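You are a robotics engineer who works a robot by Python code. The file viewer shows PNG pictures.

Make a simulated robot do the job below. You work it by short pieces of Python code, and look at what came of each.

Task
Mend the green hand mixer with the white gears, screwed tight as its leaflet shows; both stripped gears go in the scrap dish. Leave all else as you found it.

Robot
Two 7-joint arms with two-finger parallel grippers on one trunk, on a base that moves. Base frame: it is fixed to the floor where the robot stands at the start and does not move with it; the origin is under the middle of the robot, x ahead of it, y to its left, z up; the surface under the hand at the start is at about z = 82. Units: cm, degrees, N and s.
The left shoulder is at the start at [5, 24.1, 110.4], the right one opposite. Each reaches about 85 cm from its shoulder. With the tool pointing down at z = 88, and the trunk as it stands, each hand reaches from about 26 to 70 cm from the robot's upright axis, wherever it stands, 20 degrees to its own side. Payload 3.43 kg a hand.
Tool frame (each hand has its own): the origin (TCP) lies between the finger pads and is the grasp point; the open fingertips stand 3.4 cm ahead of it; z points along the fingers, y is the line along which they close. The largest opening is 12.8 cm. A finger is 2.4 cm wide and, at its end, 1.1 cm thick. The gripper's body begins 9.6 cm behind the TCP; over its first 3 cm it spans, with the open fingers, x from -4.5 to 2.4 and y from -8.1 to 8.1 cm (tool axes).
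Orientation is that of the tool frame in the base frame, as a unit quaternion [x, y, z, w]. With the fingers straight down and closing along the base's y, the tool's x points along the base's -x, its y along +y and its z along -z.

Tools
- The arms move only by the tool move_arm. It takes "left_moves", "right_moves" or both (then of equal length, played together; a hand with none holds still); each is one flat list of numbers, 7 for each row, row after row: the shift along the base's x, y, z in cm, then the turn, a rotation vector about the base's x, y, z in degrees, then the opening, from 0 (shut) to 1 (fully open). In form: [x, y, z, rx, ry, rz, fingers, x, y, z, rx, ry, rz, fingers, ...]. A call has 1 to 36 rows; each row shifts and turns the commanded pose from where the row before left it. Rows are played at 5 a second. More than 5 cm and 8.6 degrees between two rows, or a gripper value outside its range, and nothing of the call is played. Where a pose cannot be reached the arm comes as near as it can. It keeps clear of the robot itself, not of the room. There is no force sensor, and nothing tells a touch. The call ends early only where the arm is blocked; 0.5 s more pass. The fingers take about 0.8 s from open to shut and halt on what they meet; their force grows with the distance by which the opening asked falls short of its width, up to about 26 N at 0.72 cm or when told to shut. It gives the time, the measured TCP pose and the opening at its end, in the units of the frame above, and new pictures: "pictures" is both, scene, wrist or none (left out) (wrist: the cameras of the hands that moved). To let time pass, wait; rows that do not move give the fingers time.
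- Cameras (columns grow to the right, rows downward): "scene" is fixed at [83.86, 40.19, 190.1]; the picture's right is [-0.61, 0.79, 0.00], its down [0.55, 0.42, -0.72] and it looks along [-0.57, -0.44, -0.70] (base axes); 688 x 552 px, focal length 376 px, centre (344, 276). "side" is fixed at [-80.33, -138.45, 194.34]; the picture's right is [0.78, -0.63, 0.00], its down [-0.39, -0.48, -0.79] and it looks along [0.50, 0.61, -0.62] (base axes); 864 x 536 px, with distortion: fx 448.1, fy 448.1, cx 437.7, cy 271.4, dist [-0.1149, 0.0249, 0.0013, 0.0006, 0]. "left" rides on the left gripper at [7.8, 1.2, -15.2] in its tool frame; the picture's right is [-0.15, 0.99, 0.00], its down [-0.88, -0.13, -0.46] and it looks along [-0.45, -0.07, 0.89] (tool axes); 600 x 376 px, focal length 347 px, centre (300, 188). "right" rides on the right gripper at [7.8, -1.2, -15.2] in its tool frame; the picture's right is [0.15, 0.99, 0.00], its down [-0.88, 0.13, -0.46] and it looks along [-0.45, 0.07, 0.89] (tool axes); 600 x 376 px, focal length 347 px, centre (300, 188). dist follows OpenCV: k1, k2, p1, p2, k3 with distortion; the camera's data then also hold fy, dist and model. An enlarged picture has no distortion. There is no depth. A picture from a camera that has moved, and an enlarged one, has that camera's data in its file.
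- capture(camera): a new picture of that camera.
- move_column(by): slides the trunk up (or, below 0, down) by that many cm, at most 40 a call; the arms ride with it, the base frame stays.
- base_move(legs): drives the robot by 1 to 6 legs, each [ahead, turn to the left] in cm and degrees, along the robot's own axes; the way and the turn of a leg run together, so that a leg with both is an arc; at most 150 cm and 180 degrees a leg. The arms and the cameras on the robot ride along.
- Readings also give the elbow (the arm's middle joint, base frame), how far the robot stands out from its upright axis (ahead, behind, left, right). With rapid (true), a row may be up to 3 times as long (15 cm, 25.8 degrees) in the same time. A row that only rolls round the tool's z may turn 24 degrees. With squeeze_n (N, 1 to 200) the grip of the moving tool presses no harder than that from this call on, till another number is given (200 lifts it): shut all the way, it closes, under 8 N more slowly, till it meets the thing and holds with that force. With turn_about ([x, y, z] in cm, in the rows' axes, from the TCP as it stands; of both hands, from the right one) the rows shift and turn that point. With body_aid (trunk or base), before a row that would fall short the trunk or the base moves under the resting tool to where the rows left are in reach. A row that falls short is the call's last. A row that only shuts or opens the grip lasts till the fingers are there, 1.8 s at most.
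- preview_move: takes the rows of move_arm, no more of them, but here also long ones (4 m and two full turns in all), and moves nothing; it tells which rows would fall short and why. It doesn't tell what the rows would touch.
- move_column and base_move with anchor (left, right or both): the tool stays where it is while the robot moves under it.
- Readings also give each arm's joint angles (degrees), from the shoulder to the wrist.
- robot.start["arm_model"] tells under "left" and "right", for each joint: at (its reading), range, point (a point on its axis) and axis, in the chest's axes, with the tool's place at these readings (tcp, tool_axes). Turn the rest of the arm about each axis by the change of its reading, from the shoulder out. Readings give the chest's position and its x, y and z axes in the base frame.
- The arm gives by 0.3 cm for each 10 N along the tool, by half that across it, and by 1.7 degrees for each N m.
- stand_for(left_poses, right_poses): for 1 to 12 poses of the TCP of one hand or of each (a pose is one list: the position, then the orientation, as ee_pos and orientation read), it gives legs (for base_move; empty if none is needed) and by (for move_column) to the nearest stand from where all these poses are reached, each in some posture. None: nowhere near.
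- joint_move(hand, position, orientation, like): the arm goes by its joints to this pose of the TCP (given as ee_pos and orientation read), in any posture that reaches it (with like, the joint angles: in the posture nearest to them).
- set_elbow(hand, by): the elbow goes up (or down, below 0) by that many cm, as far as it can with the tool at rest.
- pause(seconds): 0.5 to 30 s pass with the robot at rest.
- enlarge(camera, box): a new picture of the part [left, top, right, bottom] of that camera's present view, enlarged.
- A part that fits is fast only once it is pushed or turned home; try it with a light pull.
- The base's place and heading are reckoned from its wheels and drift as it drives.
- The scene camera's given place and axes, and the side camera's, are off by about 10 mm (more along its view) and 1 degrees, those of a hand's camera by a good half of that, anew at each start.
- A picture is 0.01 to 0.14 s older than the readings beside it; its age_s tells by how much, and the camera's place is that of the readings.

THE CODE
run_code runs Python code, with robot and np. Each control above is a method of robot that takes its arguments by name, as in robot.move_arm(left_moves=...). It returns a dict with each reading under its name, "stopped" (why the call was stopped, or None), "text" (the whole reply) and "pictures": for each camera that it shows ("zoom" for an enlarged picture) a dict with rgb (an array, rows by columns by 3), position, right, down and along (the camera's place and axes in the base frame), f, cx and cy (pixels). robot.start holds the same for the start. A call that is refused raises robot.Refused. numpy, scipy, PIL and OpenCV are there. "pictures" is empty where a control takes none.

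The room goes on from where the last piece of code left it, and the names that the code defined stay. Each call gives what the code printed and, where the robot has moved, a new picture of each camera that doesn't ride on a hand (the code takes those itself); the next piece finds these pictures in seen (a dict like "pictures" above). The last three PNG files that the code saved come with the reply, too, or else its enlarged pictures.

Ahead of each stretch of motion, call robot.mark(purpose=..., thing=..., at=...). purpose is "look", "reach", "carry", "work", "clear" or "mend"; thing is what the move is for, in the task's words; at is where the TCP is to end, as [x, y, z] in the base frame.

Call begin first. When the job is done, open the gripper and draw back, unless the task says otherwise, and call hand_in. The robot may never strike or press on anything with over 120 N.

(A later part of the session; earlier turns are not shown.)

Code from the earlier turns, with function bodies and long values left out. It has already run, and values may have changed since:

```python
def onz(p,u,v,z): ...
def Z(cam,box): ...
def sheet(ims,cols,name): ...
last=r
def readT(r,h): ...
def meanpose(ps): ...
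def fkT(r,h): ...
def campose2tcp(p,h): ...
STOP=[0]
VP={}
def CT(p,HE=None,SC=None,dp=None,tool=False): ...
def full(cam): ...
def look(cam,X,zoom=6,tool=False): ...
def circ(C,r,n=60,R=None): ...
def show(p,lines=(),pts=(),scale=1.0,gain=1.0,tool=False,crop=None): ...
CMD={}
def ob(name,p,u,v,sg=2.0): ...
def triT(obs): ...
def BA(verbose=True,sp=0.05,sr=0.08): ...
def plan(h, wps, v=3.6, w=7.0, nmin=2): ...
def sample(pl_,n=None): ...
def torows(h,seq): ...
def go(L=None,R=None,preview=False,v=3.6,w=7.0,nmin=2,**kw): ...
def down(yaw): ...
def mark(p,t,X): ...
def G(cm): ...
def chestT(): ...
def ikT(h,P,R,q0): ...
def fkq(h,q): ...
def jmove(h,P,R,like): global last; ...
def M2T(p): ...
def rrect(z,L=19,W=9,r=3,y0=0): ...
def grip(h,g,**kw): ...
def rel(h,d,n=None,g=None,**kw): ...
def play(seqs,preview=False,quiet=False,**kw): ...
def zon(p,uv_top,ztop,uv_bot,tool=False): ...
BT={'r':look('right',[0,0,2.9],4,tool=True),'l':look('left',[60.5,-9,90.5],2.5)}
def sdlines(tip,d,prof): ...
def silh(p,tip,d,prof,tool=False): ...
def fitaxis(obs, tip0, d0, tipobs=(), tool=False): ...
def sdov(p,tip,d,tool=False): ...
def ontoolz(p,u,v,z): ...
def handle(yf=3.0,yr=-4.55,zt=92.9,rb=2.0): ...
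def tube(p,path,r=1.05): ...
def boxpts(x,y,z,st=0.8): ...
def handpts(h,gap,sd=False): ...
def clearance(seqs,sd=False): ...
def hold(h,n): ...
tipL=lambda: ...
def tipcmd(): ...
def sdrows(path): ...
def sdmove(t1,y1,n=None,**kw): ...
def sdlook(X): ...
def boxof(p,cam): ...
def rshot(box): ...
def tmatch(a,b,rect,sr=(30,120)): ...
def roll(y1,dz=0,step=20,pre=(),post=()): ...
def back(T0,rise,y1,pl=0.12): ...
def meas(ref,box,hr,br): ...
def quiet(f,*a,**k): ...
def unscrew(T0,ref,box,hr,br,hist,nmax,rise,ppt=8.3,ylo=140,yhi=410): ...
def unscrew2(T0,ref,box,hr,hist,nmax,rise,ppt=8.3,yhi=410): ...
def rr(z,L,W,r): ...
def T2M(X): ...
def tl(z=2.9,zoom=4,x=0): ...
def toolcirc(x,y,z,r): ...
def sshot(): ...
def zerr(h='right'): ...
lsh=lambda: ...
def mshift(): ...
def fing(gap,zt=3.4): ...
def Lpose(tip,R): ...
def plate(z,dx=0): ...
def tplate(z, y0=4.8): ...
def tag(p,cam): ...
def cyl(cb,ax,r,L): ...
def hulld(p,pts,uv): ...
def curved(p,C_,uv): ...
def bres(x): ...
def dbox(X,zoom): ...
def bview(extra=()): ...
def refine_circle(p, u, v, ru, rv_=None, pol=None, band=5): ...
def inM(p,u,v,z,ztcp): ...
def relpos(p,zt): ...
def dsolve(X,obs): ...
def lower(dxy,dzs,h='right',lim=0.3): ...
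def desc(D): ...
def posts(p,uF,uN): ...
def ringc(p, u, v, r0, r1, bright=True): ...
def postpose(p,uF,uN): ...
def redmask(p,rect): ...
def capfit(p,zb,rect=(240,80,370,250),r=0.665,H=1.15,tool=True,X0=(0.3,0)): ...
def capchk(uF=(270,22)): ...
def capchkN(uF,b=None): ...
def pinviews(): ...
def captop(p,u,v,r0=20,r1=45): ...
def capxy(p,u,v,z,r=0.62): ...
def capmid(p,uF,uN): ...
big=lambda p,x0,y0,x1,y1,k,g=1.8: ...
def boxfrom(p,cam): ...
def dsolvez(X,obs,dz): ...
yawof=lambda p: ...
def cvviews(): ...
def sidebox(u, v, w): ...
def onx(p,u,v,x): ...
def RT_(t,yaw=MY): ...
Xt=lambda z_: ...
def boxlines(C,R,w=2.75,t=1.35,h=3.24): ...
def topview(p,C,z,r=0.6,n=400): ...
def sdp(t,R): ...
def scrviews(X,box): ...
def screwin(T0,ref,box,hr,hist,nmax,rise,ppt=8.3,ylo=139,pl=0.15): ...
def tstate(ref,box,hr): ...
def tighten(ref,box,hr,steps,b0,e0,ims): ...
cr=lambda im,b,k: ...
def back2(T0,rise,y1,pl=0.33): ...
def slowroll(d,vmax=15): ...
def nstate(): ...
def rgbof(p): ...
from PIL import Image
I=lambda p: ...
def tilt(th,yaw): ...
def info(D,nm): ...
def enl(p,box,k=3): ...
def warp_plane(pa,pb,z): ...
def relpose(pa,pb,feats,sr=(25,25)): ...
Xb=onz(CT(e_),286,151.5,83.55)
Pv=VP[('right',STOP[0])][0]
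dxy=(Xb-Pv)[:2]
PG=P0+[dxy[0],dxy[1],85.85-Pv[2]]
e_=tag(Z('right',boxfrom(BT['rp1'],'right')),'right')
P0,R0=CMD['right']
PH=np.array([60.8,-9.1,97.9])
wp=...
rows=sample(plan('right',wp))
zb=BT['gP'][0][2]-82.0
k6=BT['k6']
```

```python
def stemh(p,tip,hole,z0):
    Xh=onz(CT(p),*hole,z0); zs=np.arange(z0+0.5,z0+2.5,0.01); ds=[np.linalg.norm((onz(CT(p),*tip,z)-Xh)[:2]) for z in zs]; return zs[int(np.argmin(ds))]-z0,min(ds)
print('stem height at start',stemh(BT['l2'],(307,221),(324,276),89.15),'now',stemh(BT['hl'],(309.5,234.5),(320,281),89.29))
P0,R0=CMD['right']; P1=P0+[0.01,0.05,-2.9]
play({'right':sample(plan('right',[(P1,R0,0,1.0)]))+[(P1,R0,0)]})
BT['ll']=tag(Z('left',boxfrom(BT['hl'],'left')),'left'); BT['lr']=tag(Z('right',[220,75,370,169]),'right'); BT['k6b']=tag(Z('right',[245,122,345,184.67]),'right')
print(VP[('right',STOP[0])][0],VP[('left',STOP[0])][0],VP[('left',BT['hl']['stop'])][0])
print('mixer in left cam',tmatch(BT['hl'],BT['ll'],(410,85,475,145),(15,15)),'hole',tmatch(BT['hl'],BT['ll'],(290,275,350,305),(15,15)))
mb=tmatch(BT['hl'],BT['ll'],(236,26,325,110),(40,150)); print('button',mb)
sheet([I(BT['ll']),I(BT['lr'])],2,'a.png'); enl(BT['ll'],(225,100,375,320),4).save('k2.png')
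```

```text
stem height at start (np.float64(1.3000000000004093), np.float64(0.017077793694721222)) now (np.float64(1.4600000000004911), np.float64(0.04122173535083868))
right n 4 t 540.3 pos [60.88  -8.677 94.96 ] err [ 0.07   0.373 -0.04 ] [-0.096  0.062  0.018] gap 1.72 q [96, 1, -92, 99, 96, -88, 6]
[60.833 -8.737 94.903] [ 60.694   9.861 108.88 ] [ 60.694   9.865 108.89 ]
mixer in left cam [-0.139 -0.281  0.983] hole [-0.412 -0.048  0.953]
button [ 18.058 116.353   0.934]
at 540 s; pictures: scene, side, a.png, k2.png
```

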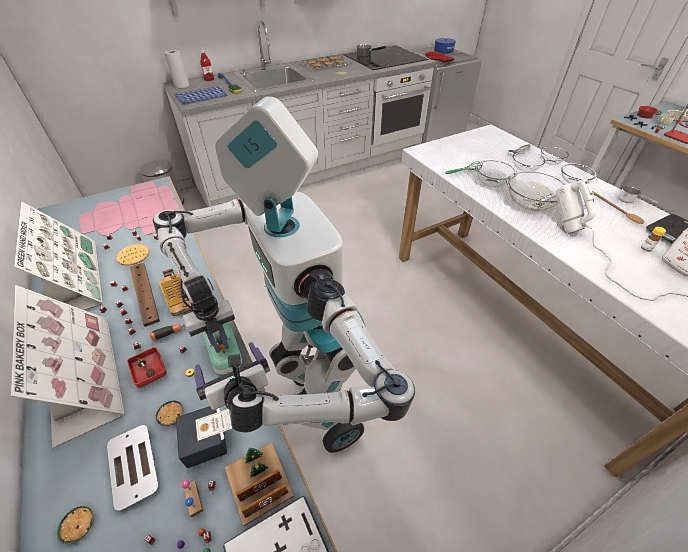

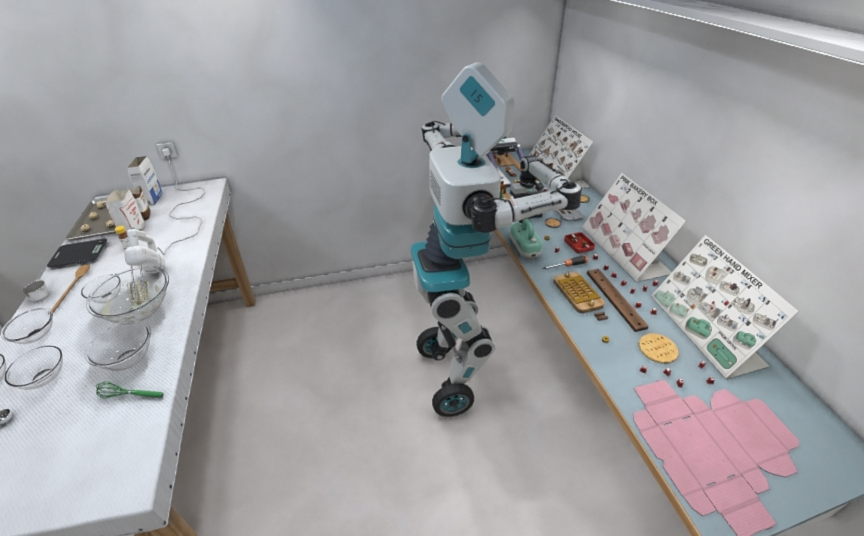

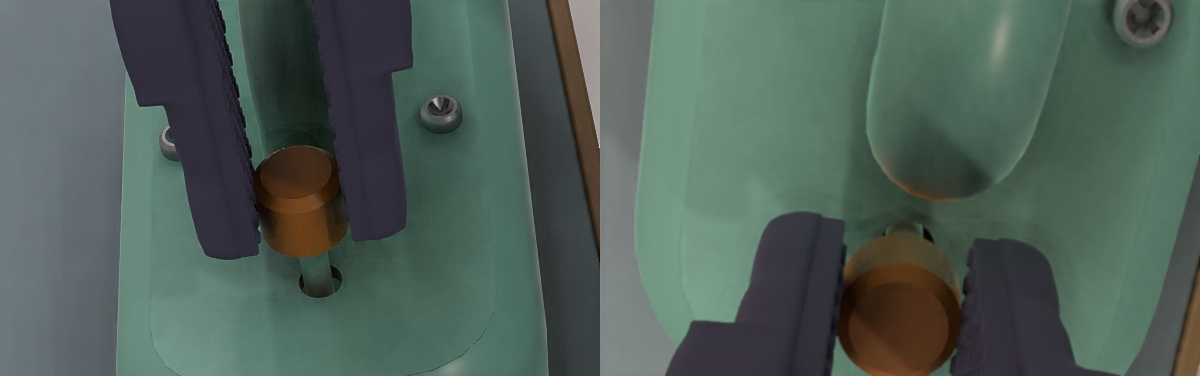

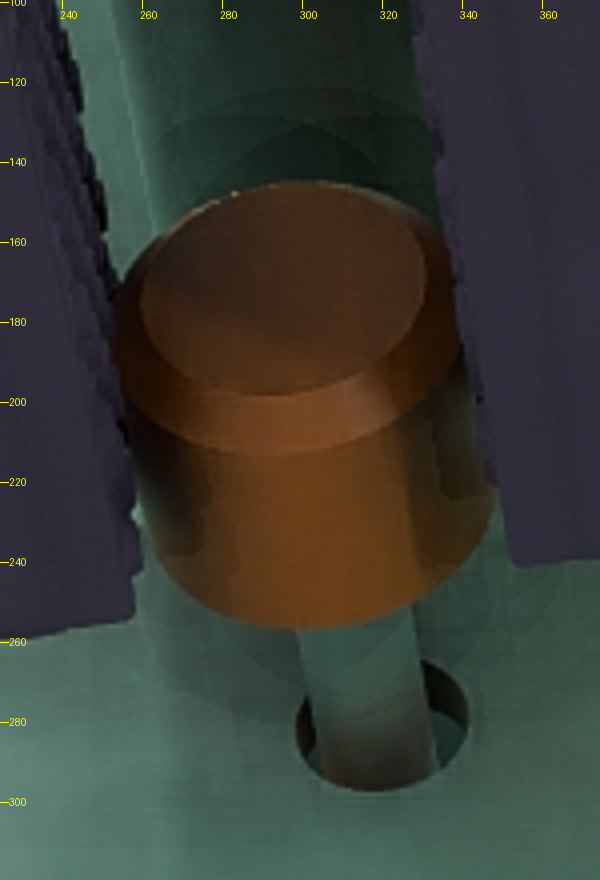

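```python
L0=dict(BT['hl']); 
Xa=triT([(BT['k6'],298,210),(BT['hl'],277.5,55.5)])[0]; Xb=triT([(BT['k6b'],298,210),(BT['ll'],295.3,171.5)])[0]
print('button top: hover',Xa,'now',Xb)
for dz in (-2.95,-3.05,-3.15): print(dz,onz(CT(BT['ll']),295.3,171.5,Xa[2]+dz))
o=relpose(BT['h'],BT['lr'],[((275,150,400,208),93.3),((515,0,575,50),89.5)],sr=(20,20)) if False else None
# right camera: the hole's rim and the handle's nose against the hover view
wq=warp_plane(BT['h'],BT['lr'],89.29)
sheet([enl(wq,(250,180,370,270),5),enl(BT['lr'],(250,180,370,270),5)],2,'a.png')
```

```text
button top: hover [60.805 -8.974 95.578] now [60.856 -8.847 92.626]
-2.95 [60.864 -8.845 92.628]
-3.05 [60.87  -8.941 92.528]
-3.15 [60.877 -9.037 92.428]
at 540 s; pictures: a.png
```

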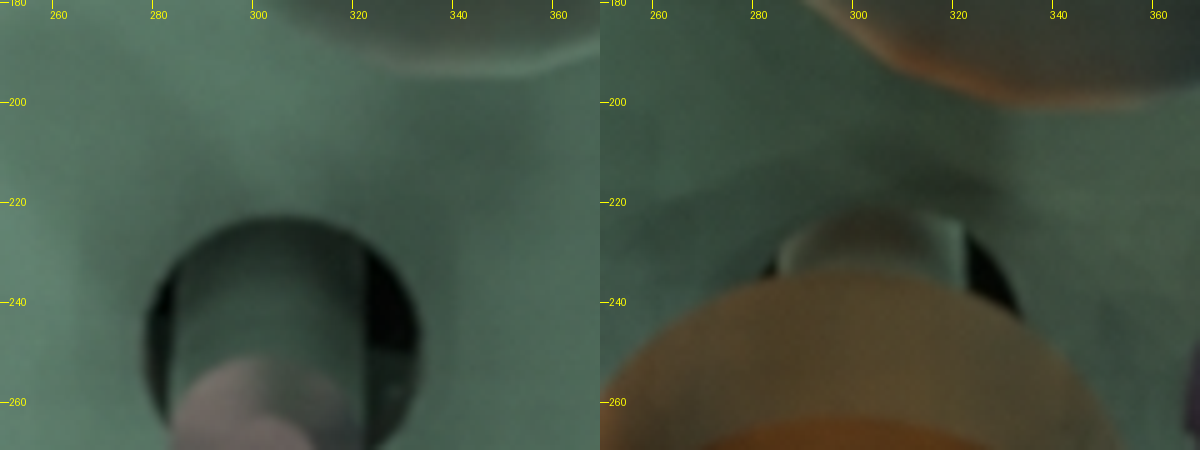

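```python
mark('work','orange button',[60.8,-8.9,93.3])
ok=lower((-0.05,-0.07),[0.85,0.6],lim=0.3)
BT['l3']=tag(Z('left',boxfrom(BT['hl'],'left')),'left'); BT['r3']=tag(Z('right',boxfrom(BT['r0'],'right')),'right')
print(ok,VP[('right',STOP[0])][0],tmatch(BT['ll'],BT['l3'],(258,143,335,215),(30,90)))
sheet([I(BT['l3']),I(BT['r3']),I(BT['l0']),I(BT['r0'])],2,'a.png')
```

```text
z 94.15 zerr 0.15
z 93.55 zerr 0.13
True [60.887 -8.879 93.657] [ 6.218 38.896  0.894]
at 542 s; pictures: scene, side, a.png
```

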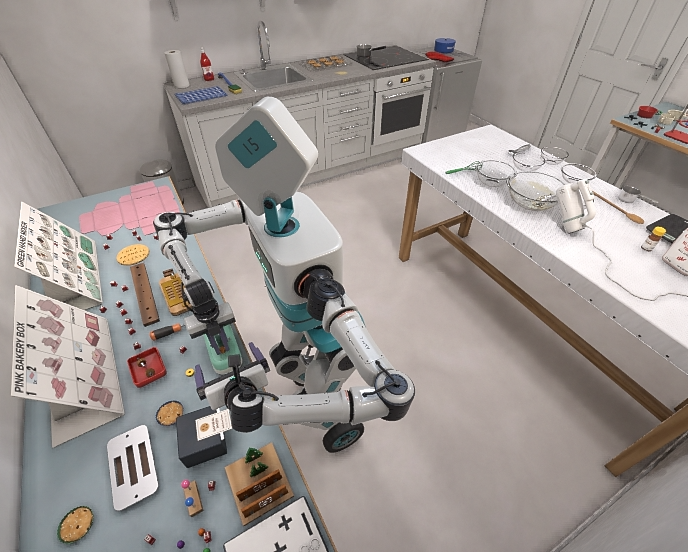

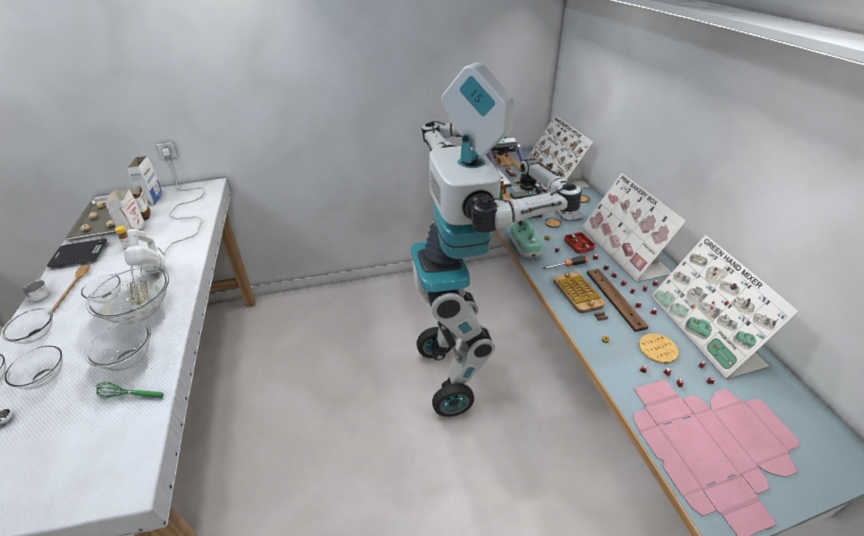

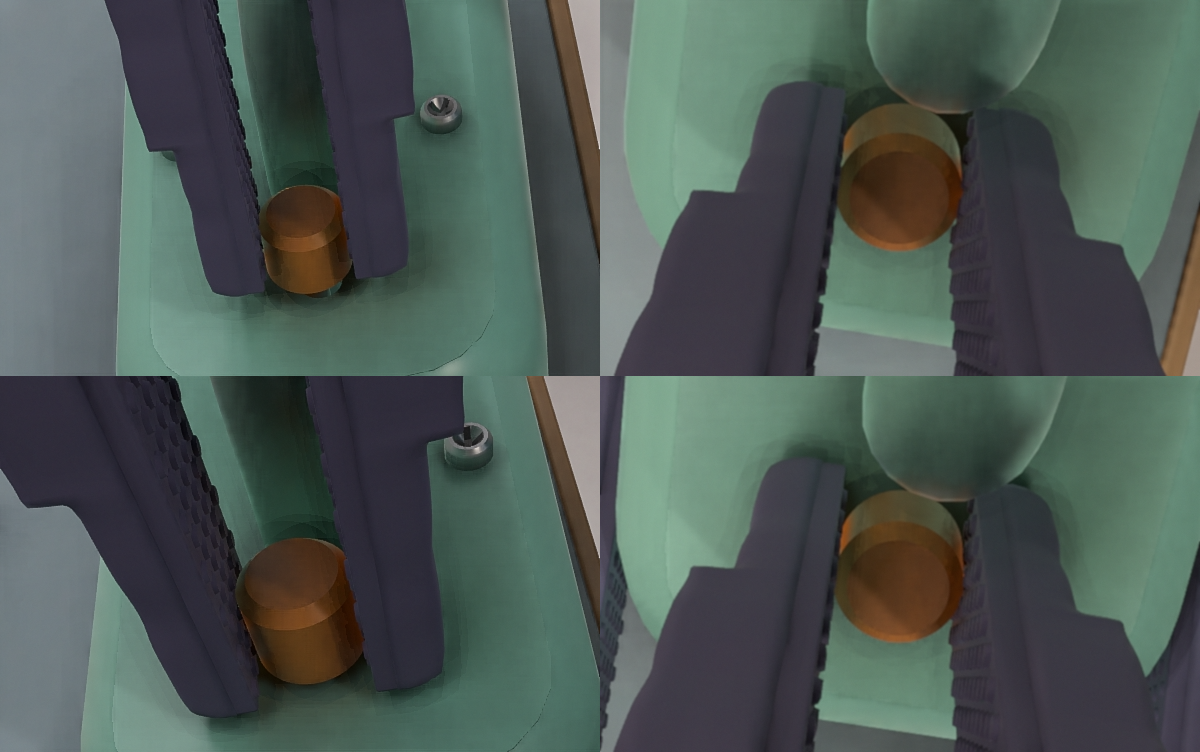

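```python
prev=BT['l3']
for dz in (0.5,0.4):
    ok=lower((0,0),[dz],lim=0.65)
    p=tag(Z('left',boxfrom(BT['hl'],'left')),'left'); print(readT(last,'right')[0],fkT(last,'right')[0],'button in left cam',tmatch(BT['l3'],p,(266,183,340,250),(20,40)),'screw',tmatch(BT['l3'],p,(418,90,468,140),(10,10)))
    if not ok: break
BT['l4']=p; BT['r4']=tag(Z('right',boxfrom(BT['r0'],'right')),'right')
for nm,rect in (('handle',(275,60,440,112)),('button',(250,150,350,262)),('front',(230,330,340,368))):
    print(nm,tmatch(BT['r0'],BT['r4'],rect,(14,25)))
print('button in hand',tmatch(BT['r3'],BT['r4'],(250,140,350,250),(10,10)))
sheet([I(BT['l4']),I(BT['r4']),I(BT['l0']),I(BT['r0'])],2,'a.png')
```

```text
z 93.05 zerr 0.35
[60.819 -8.737 93.42 ] [60.877 -8.897 93.372] button in left cam [ 1.182 11.507  0.971] screw [-0.125  0.614  0.986]
z 92.65 zerr 0.80
[60.829 -8.711 93.41 ] [60.778 -8.805 93.49 ] button in left cam [-1.32  14.189  0.97 ] screw [-1.948  1.693  0.986]
handle [ 0.689 -5.602  0.862]
button [ -0.246 -14.139   0.953]
front [-7.9   -8.63   0.753]
button in hand [-0.421 -0.039  0.985]
at 544 s; pictures: scene, side, a.png
```

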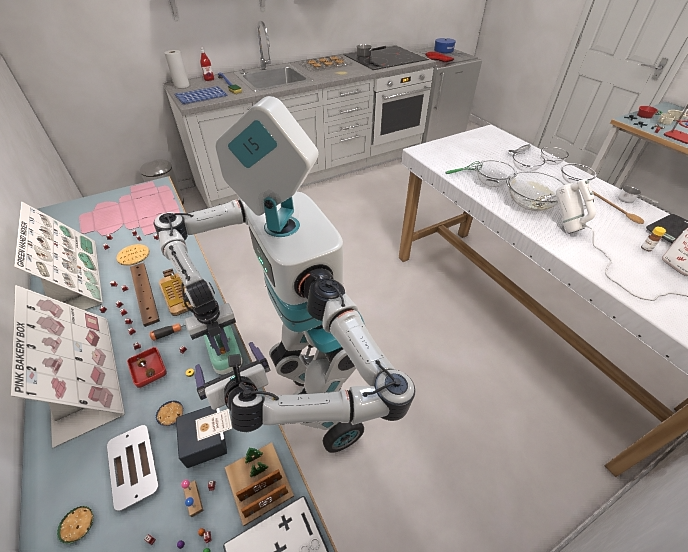

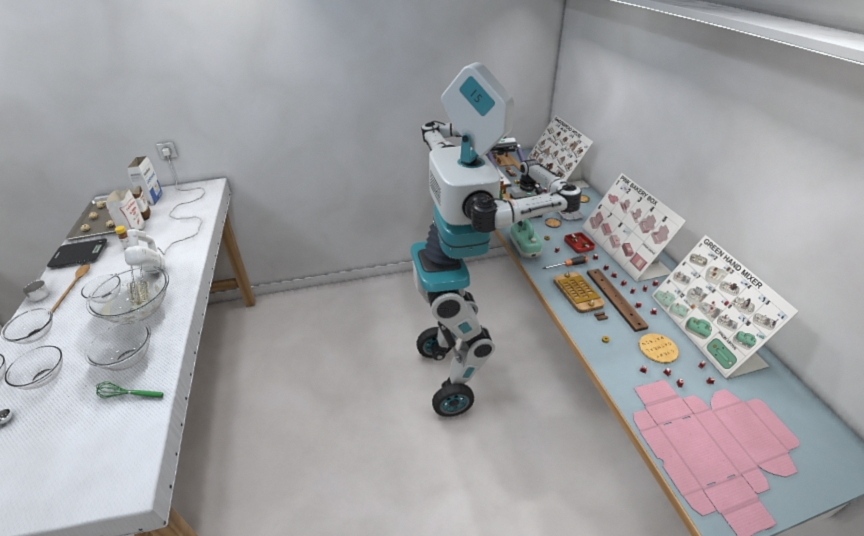

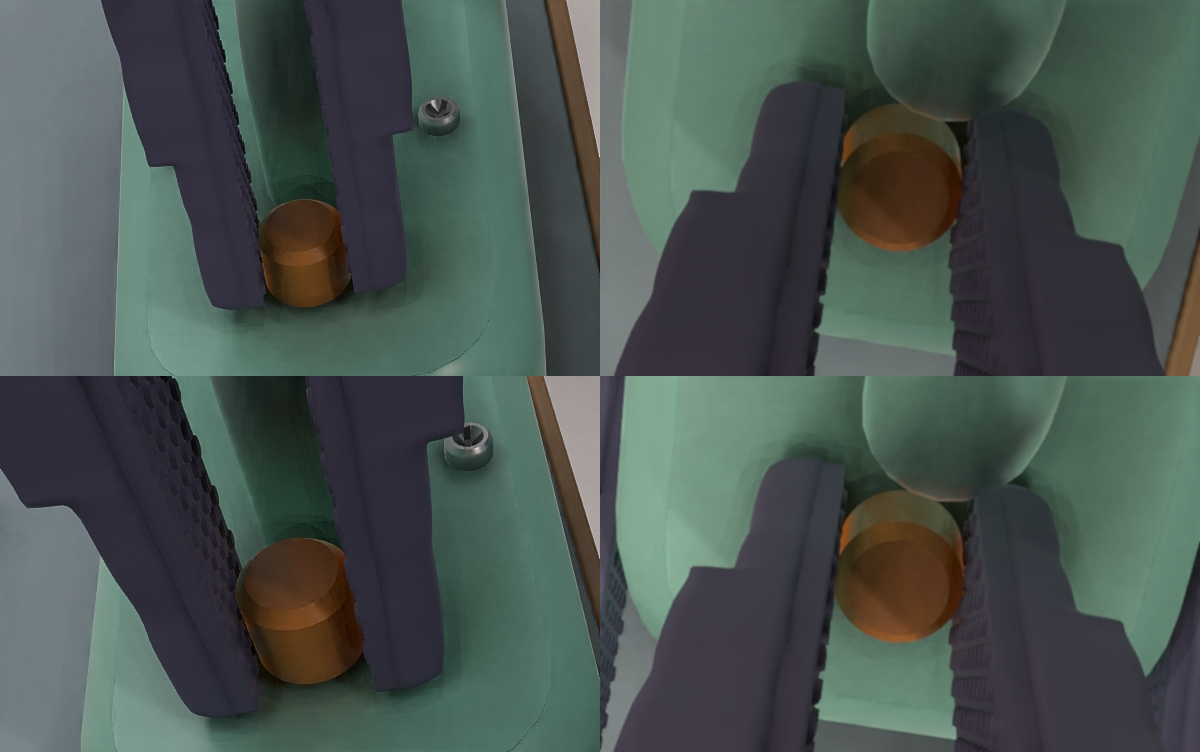

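```python
P0,R0=CMD['right']; P1=np.array([P0[0],P0[1],93.25])
mark('clear','orange button',[56,-25,108])
play({'right':[((P0+P1)/2,R0,0),(P1,R0,0),(P1,R0,0),(P1,R0,G(3.4))]})
BT['l5']=tag(Z('left',boxfrom(BT['hl'],'left')),'left'); BT['r5']=tag(Z('right',boxfrom(BT['r'],'right')),'right')
for nm,rect in (('handle',(275,60,440,112)),('button',(250,150,370,265)),('front',(200,330,380,370))):
    print(nm,tmatch(BT['r'],BT['r5'],rect,(25,25)))
sheet([I(BT['l5']),I(BT['r5']),I(BT['l']),I(BT['r'])],2,'a.png')
```

```text
right n 4 t 544.9 pos [60.948 -8.855 93.25 ] err [0.188 0.265 0.   ] [-0.062 -0.096  0.018] gap 3.41 q [94, 1, -93, 99, 94, -87, 6]
handle [-0.773 -7.197  0.904]
button [-11.12  -11.654   0.946]
front [19.247 -4.158  0.669]
at 545 s; pictures: scene, side, a.png
```

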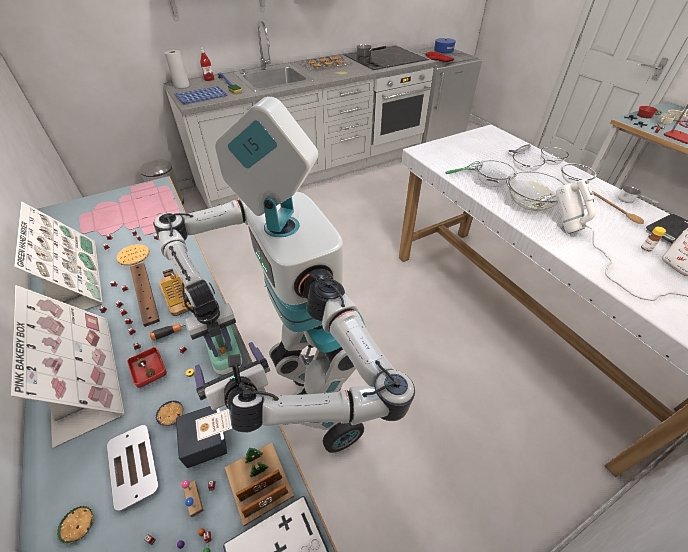

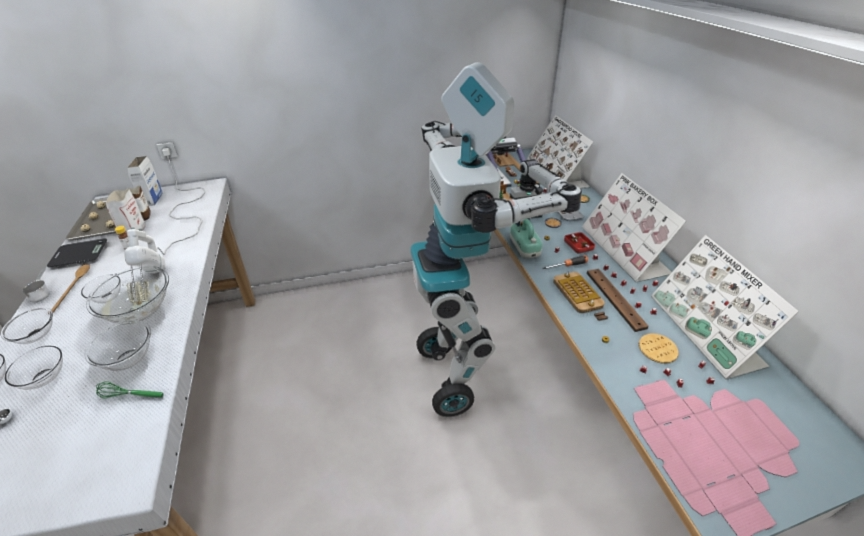

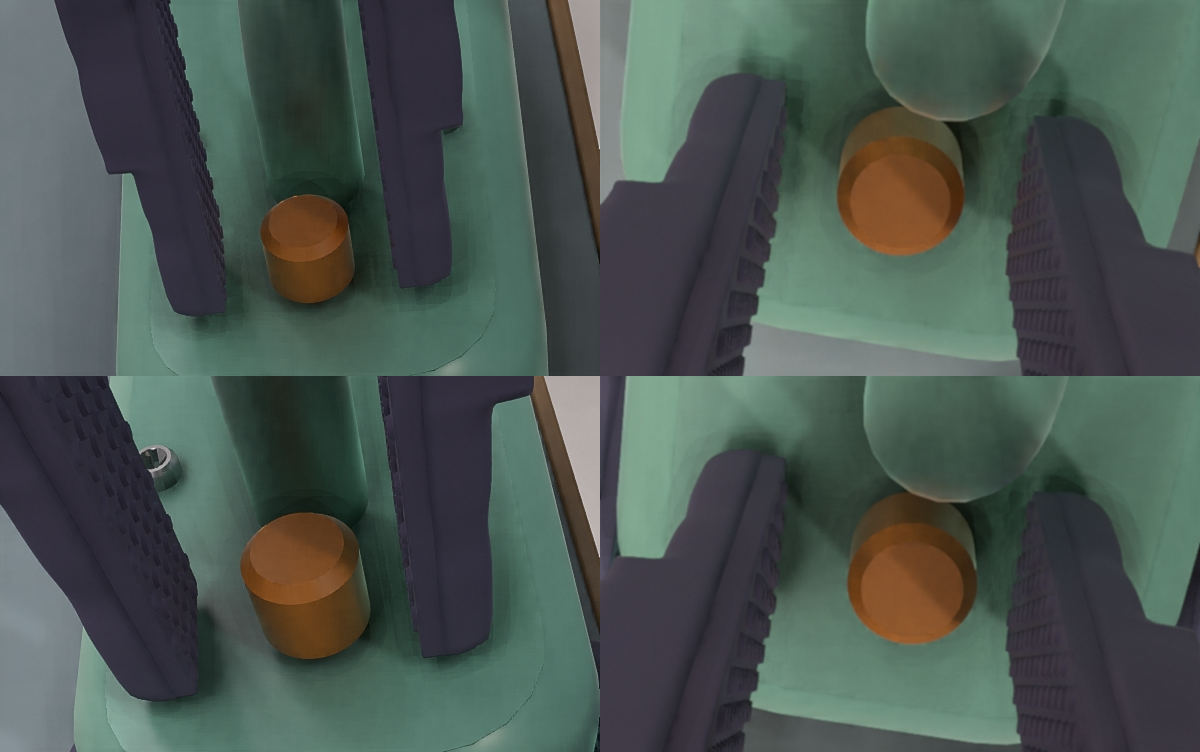

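```python
t0=triT([(BT['r'],311.5,212),(BT['l'],297,177)]); h0=triT([(BT['r2'],305,97),(BT['l2'],324,276)])
t1=triT([(BT['r5'],300,201),(BT['l5'],304,221)]); h1=triT([(BT['h'],303.5,202),(BT['hl'],320,281)])
print('start: top',t0,'hole',h0,'height',t0[0][2]-h0[0][2]); print('now: top',t1,'hole',h1,'height',t1[0][2]-h1[0][2])
P0,R0=CMD['right']; PE=np.array([56.0,-27.0,108.0])
wp=[(P0+[0,0.1,3.0],R0,G(3.4),1.5),(P0+[0,0,7.0],R0,G(3.6)),([59.5,-15,104.0],R0,G(7)),(PE,R0,1.0)]
rows=sample(plan('right',wp)); print(np.array([np.r_[P,g*12.8] for P,R,g in rows]).round(1))
play({'right':rows},preview=True)
```

```text
start: top (array([60.492, -8.99 , 90.75 ]), [0.015165816726296615, 0.015165816726310009]) hole (array([60.508, -9.026, 88.996]), [0.026455912746087742, 0.02645591274612081]) height 1.7546154037549542
now: top (array([60.816, -8.984, 91.024]), [0.05152637979275826, 0.051526379792769327]) hole (array([60.766, -8.873, 89.293]), [0.010080675529152951, 0.010080675529180478]) height 1.7318319739030983
[[ 60.8  -9.1  93.4   3.4]
 [ 60.8  -9.   94.4   3.4]
 [ 60.8  -9.   96.7   3.4]
 [ 60.7  -9.2 100.6   3.9]
 [ 60.1 -12.3 102.9   5.8]
 [ 59.2 -16.2 104.5   7.6]
 [ 58.3 -19.7 106.    9.3]
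 [ 57.2 -23.3 107.2  11.1]
 [ 56.3 -26.1 107.8  12.4]
 [ 56.  -27.  108.   12.8]]
10 rows: every row is in reach
at 545 s; pictures: scene, side
```

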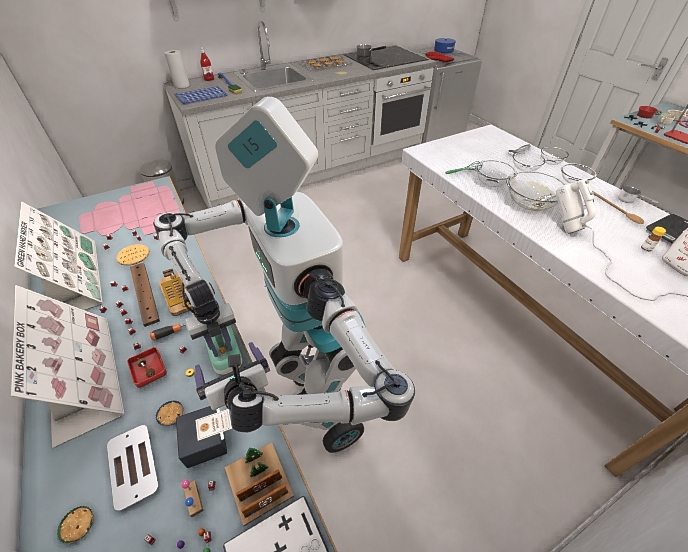

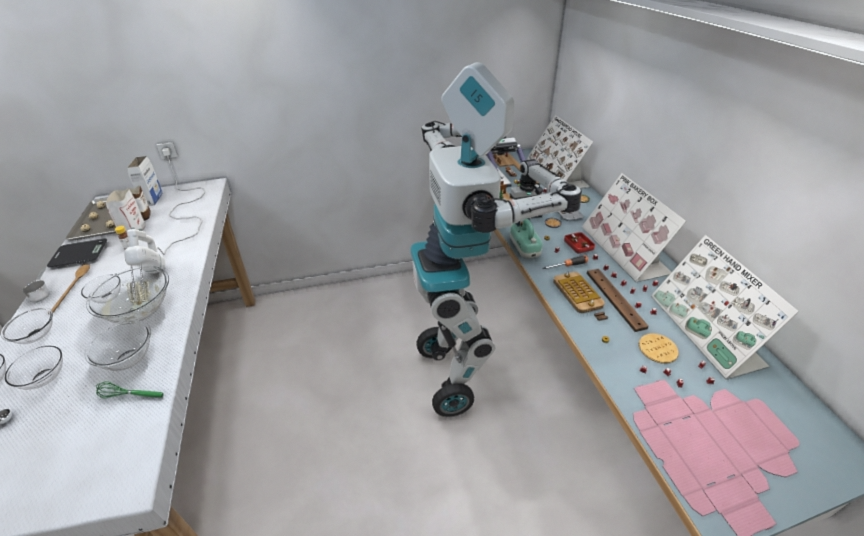

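```python
mark('clear','green hand mixer',PE)
play({'right':rows})
E={}
E['r']=full('right'); E['l']=look('left',[60.6,-14,88],2.6); E['rz']=look('right',[60.2,-22,89.5],4); E['s']=look('scene',[65,-18,85],3.2); E['side']=look('side',[60.5,-15,87],8)
sheet([I(E['l']),I(E['rz']),I(E['s']).resize((600,481)),I(E['side']).resize((600,372))],2,'a.png')
I(E['r']).save('b.png')
print(last['left_finger_gap'],last['right_finger_gap'])
```

```text
right n 10 t 547.4 pos [ 56.047 -26.723 108.13 ] err [0.047 0.277 0.13 ] [ 0.192 -0.125  0.018] gap 12.78 q [107, 35, -74, 125, 116, -102, 3]
12.81 12.78
at 547 s; pictures: scene, side, a.png, b.png
```

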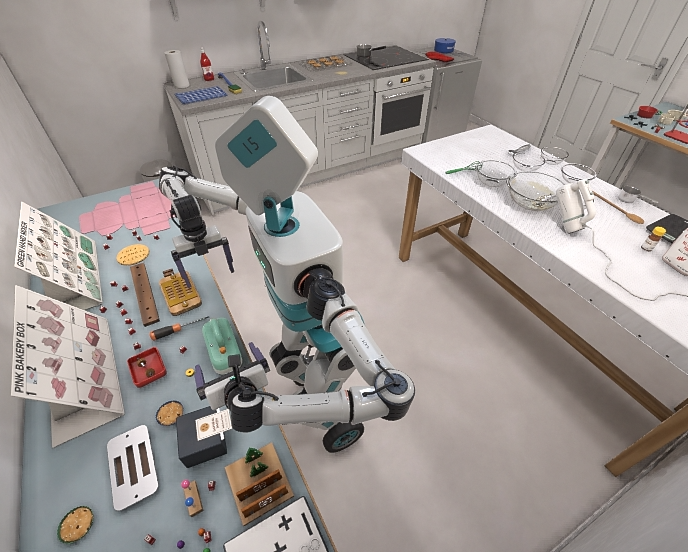

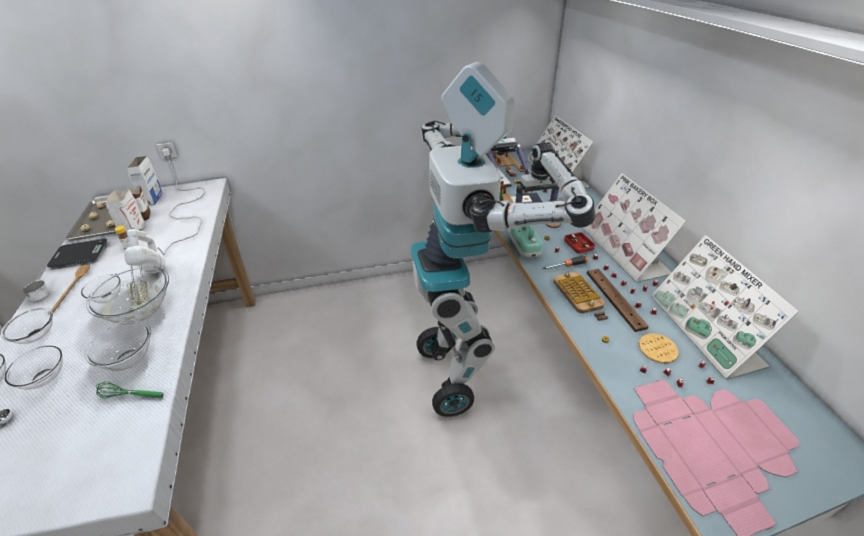

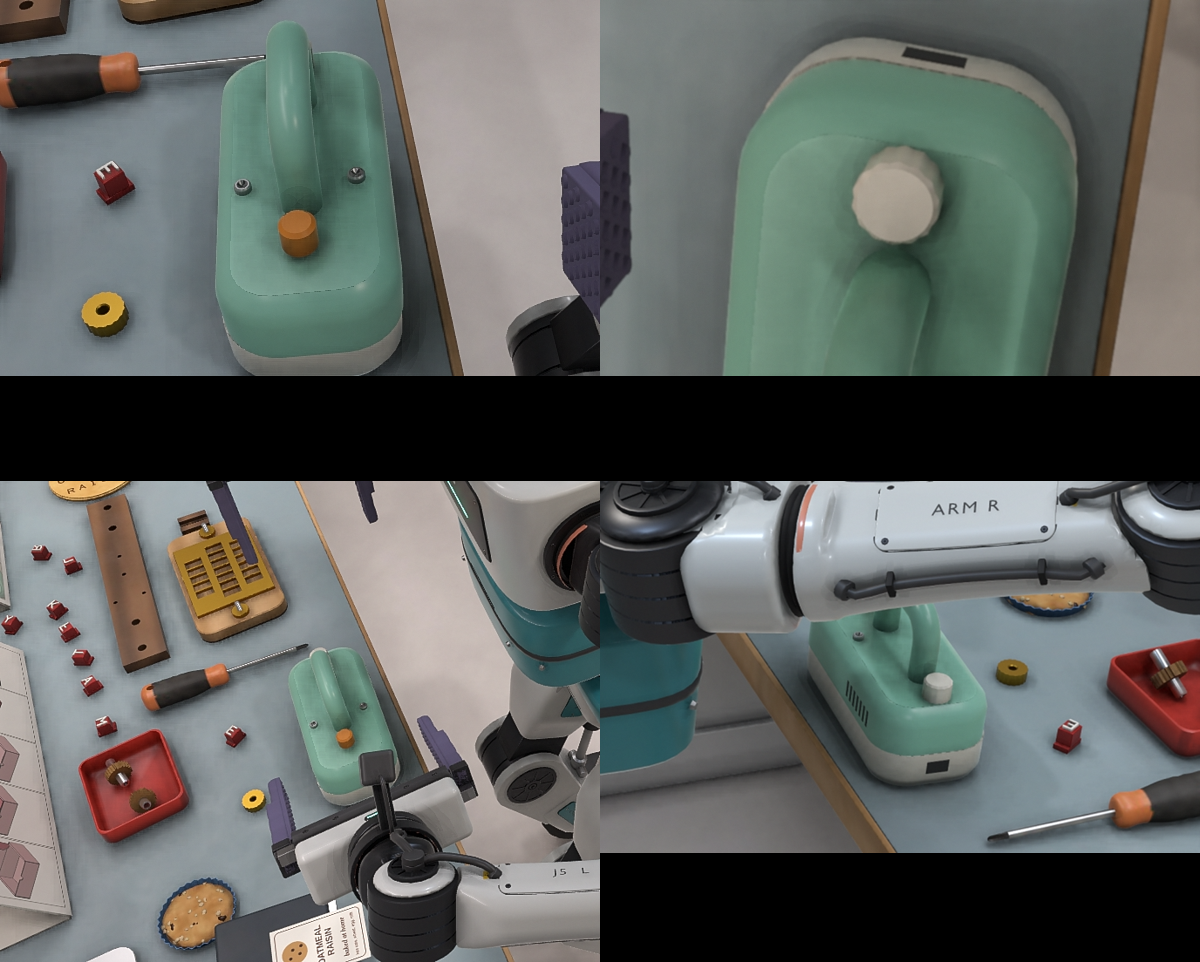

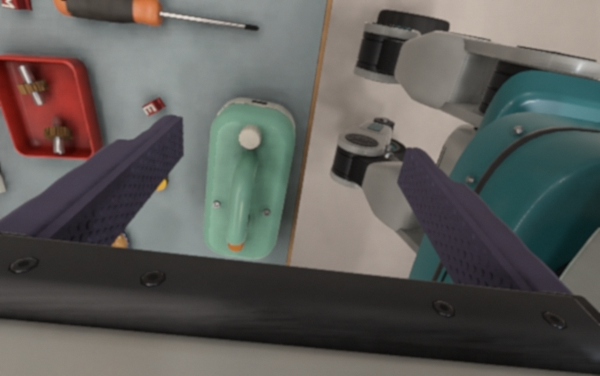

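```python
s0=robot.start['pictures']; a=full('scene'); b=full('side')
cs=(0,170,330,552); cd=(480,100,864,536)
up=lambda im,k: im.resize((int(im.width*k),int(im.height*k)),Image.BICUBIC)
sheet([up(I(s0['scene']).crop(cs),1.8),up(I(a).crop(cs),1.8)],2,'a.png')
sheet([up(I(s0['side']).crop(cd),1.55),up(I(b).crop(cd),1.55)],2,'b.png')
lf=Z('side',[630,225,850,385]); I(lf).save('c.png')
```

```text
at 547 s; pictures: a.png, b.png, c.png
```

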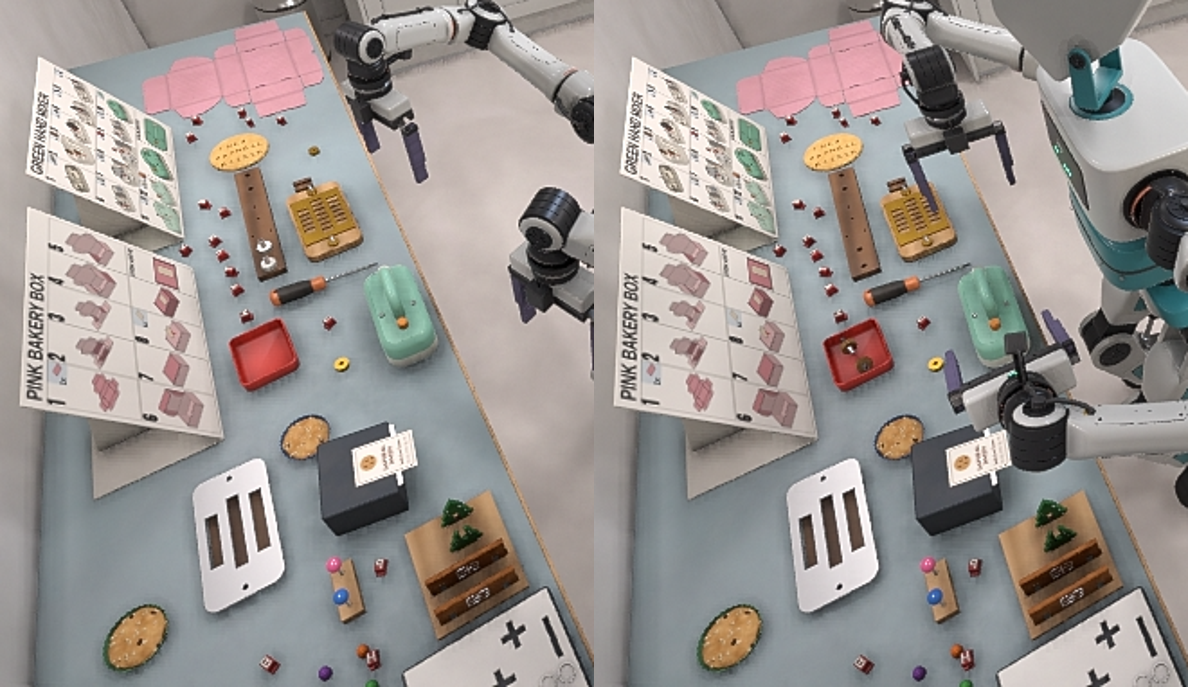

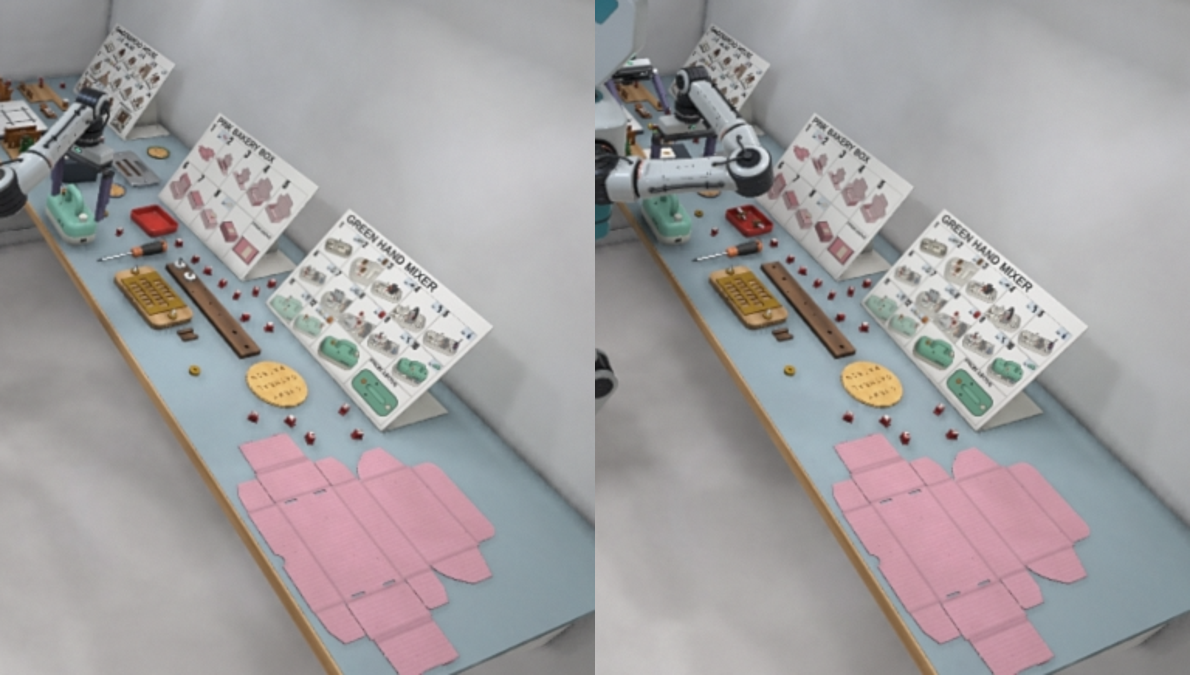

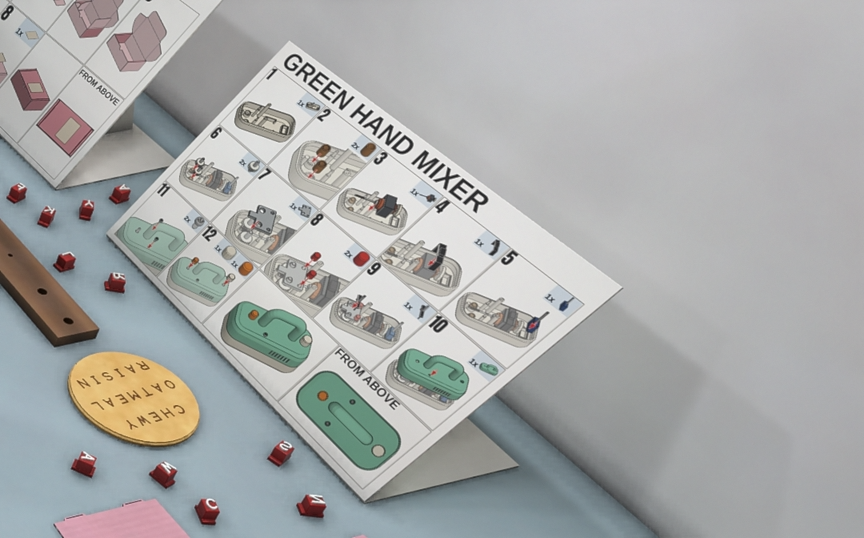

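Request:
hand_in()

```text
Handed in.
```

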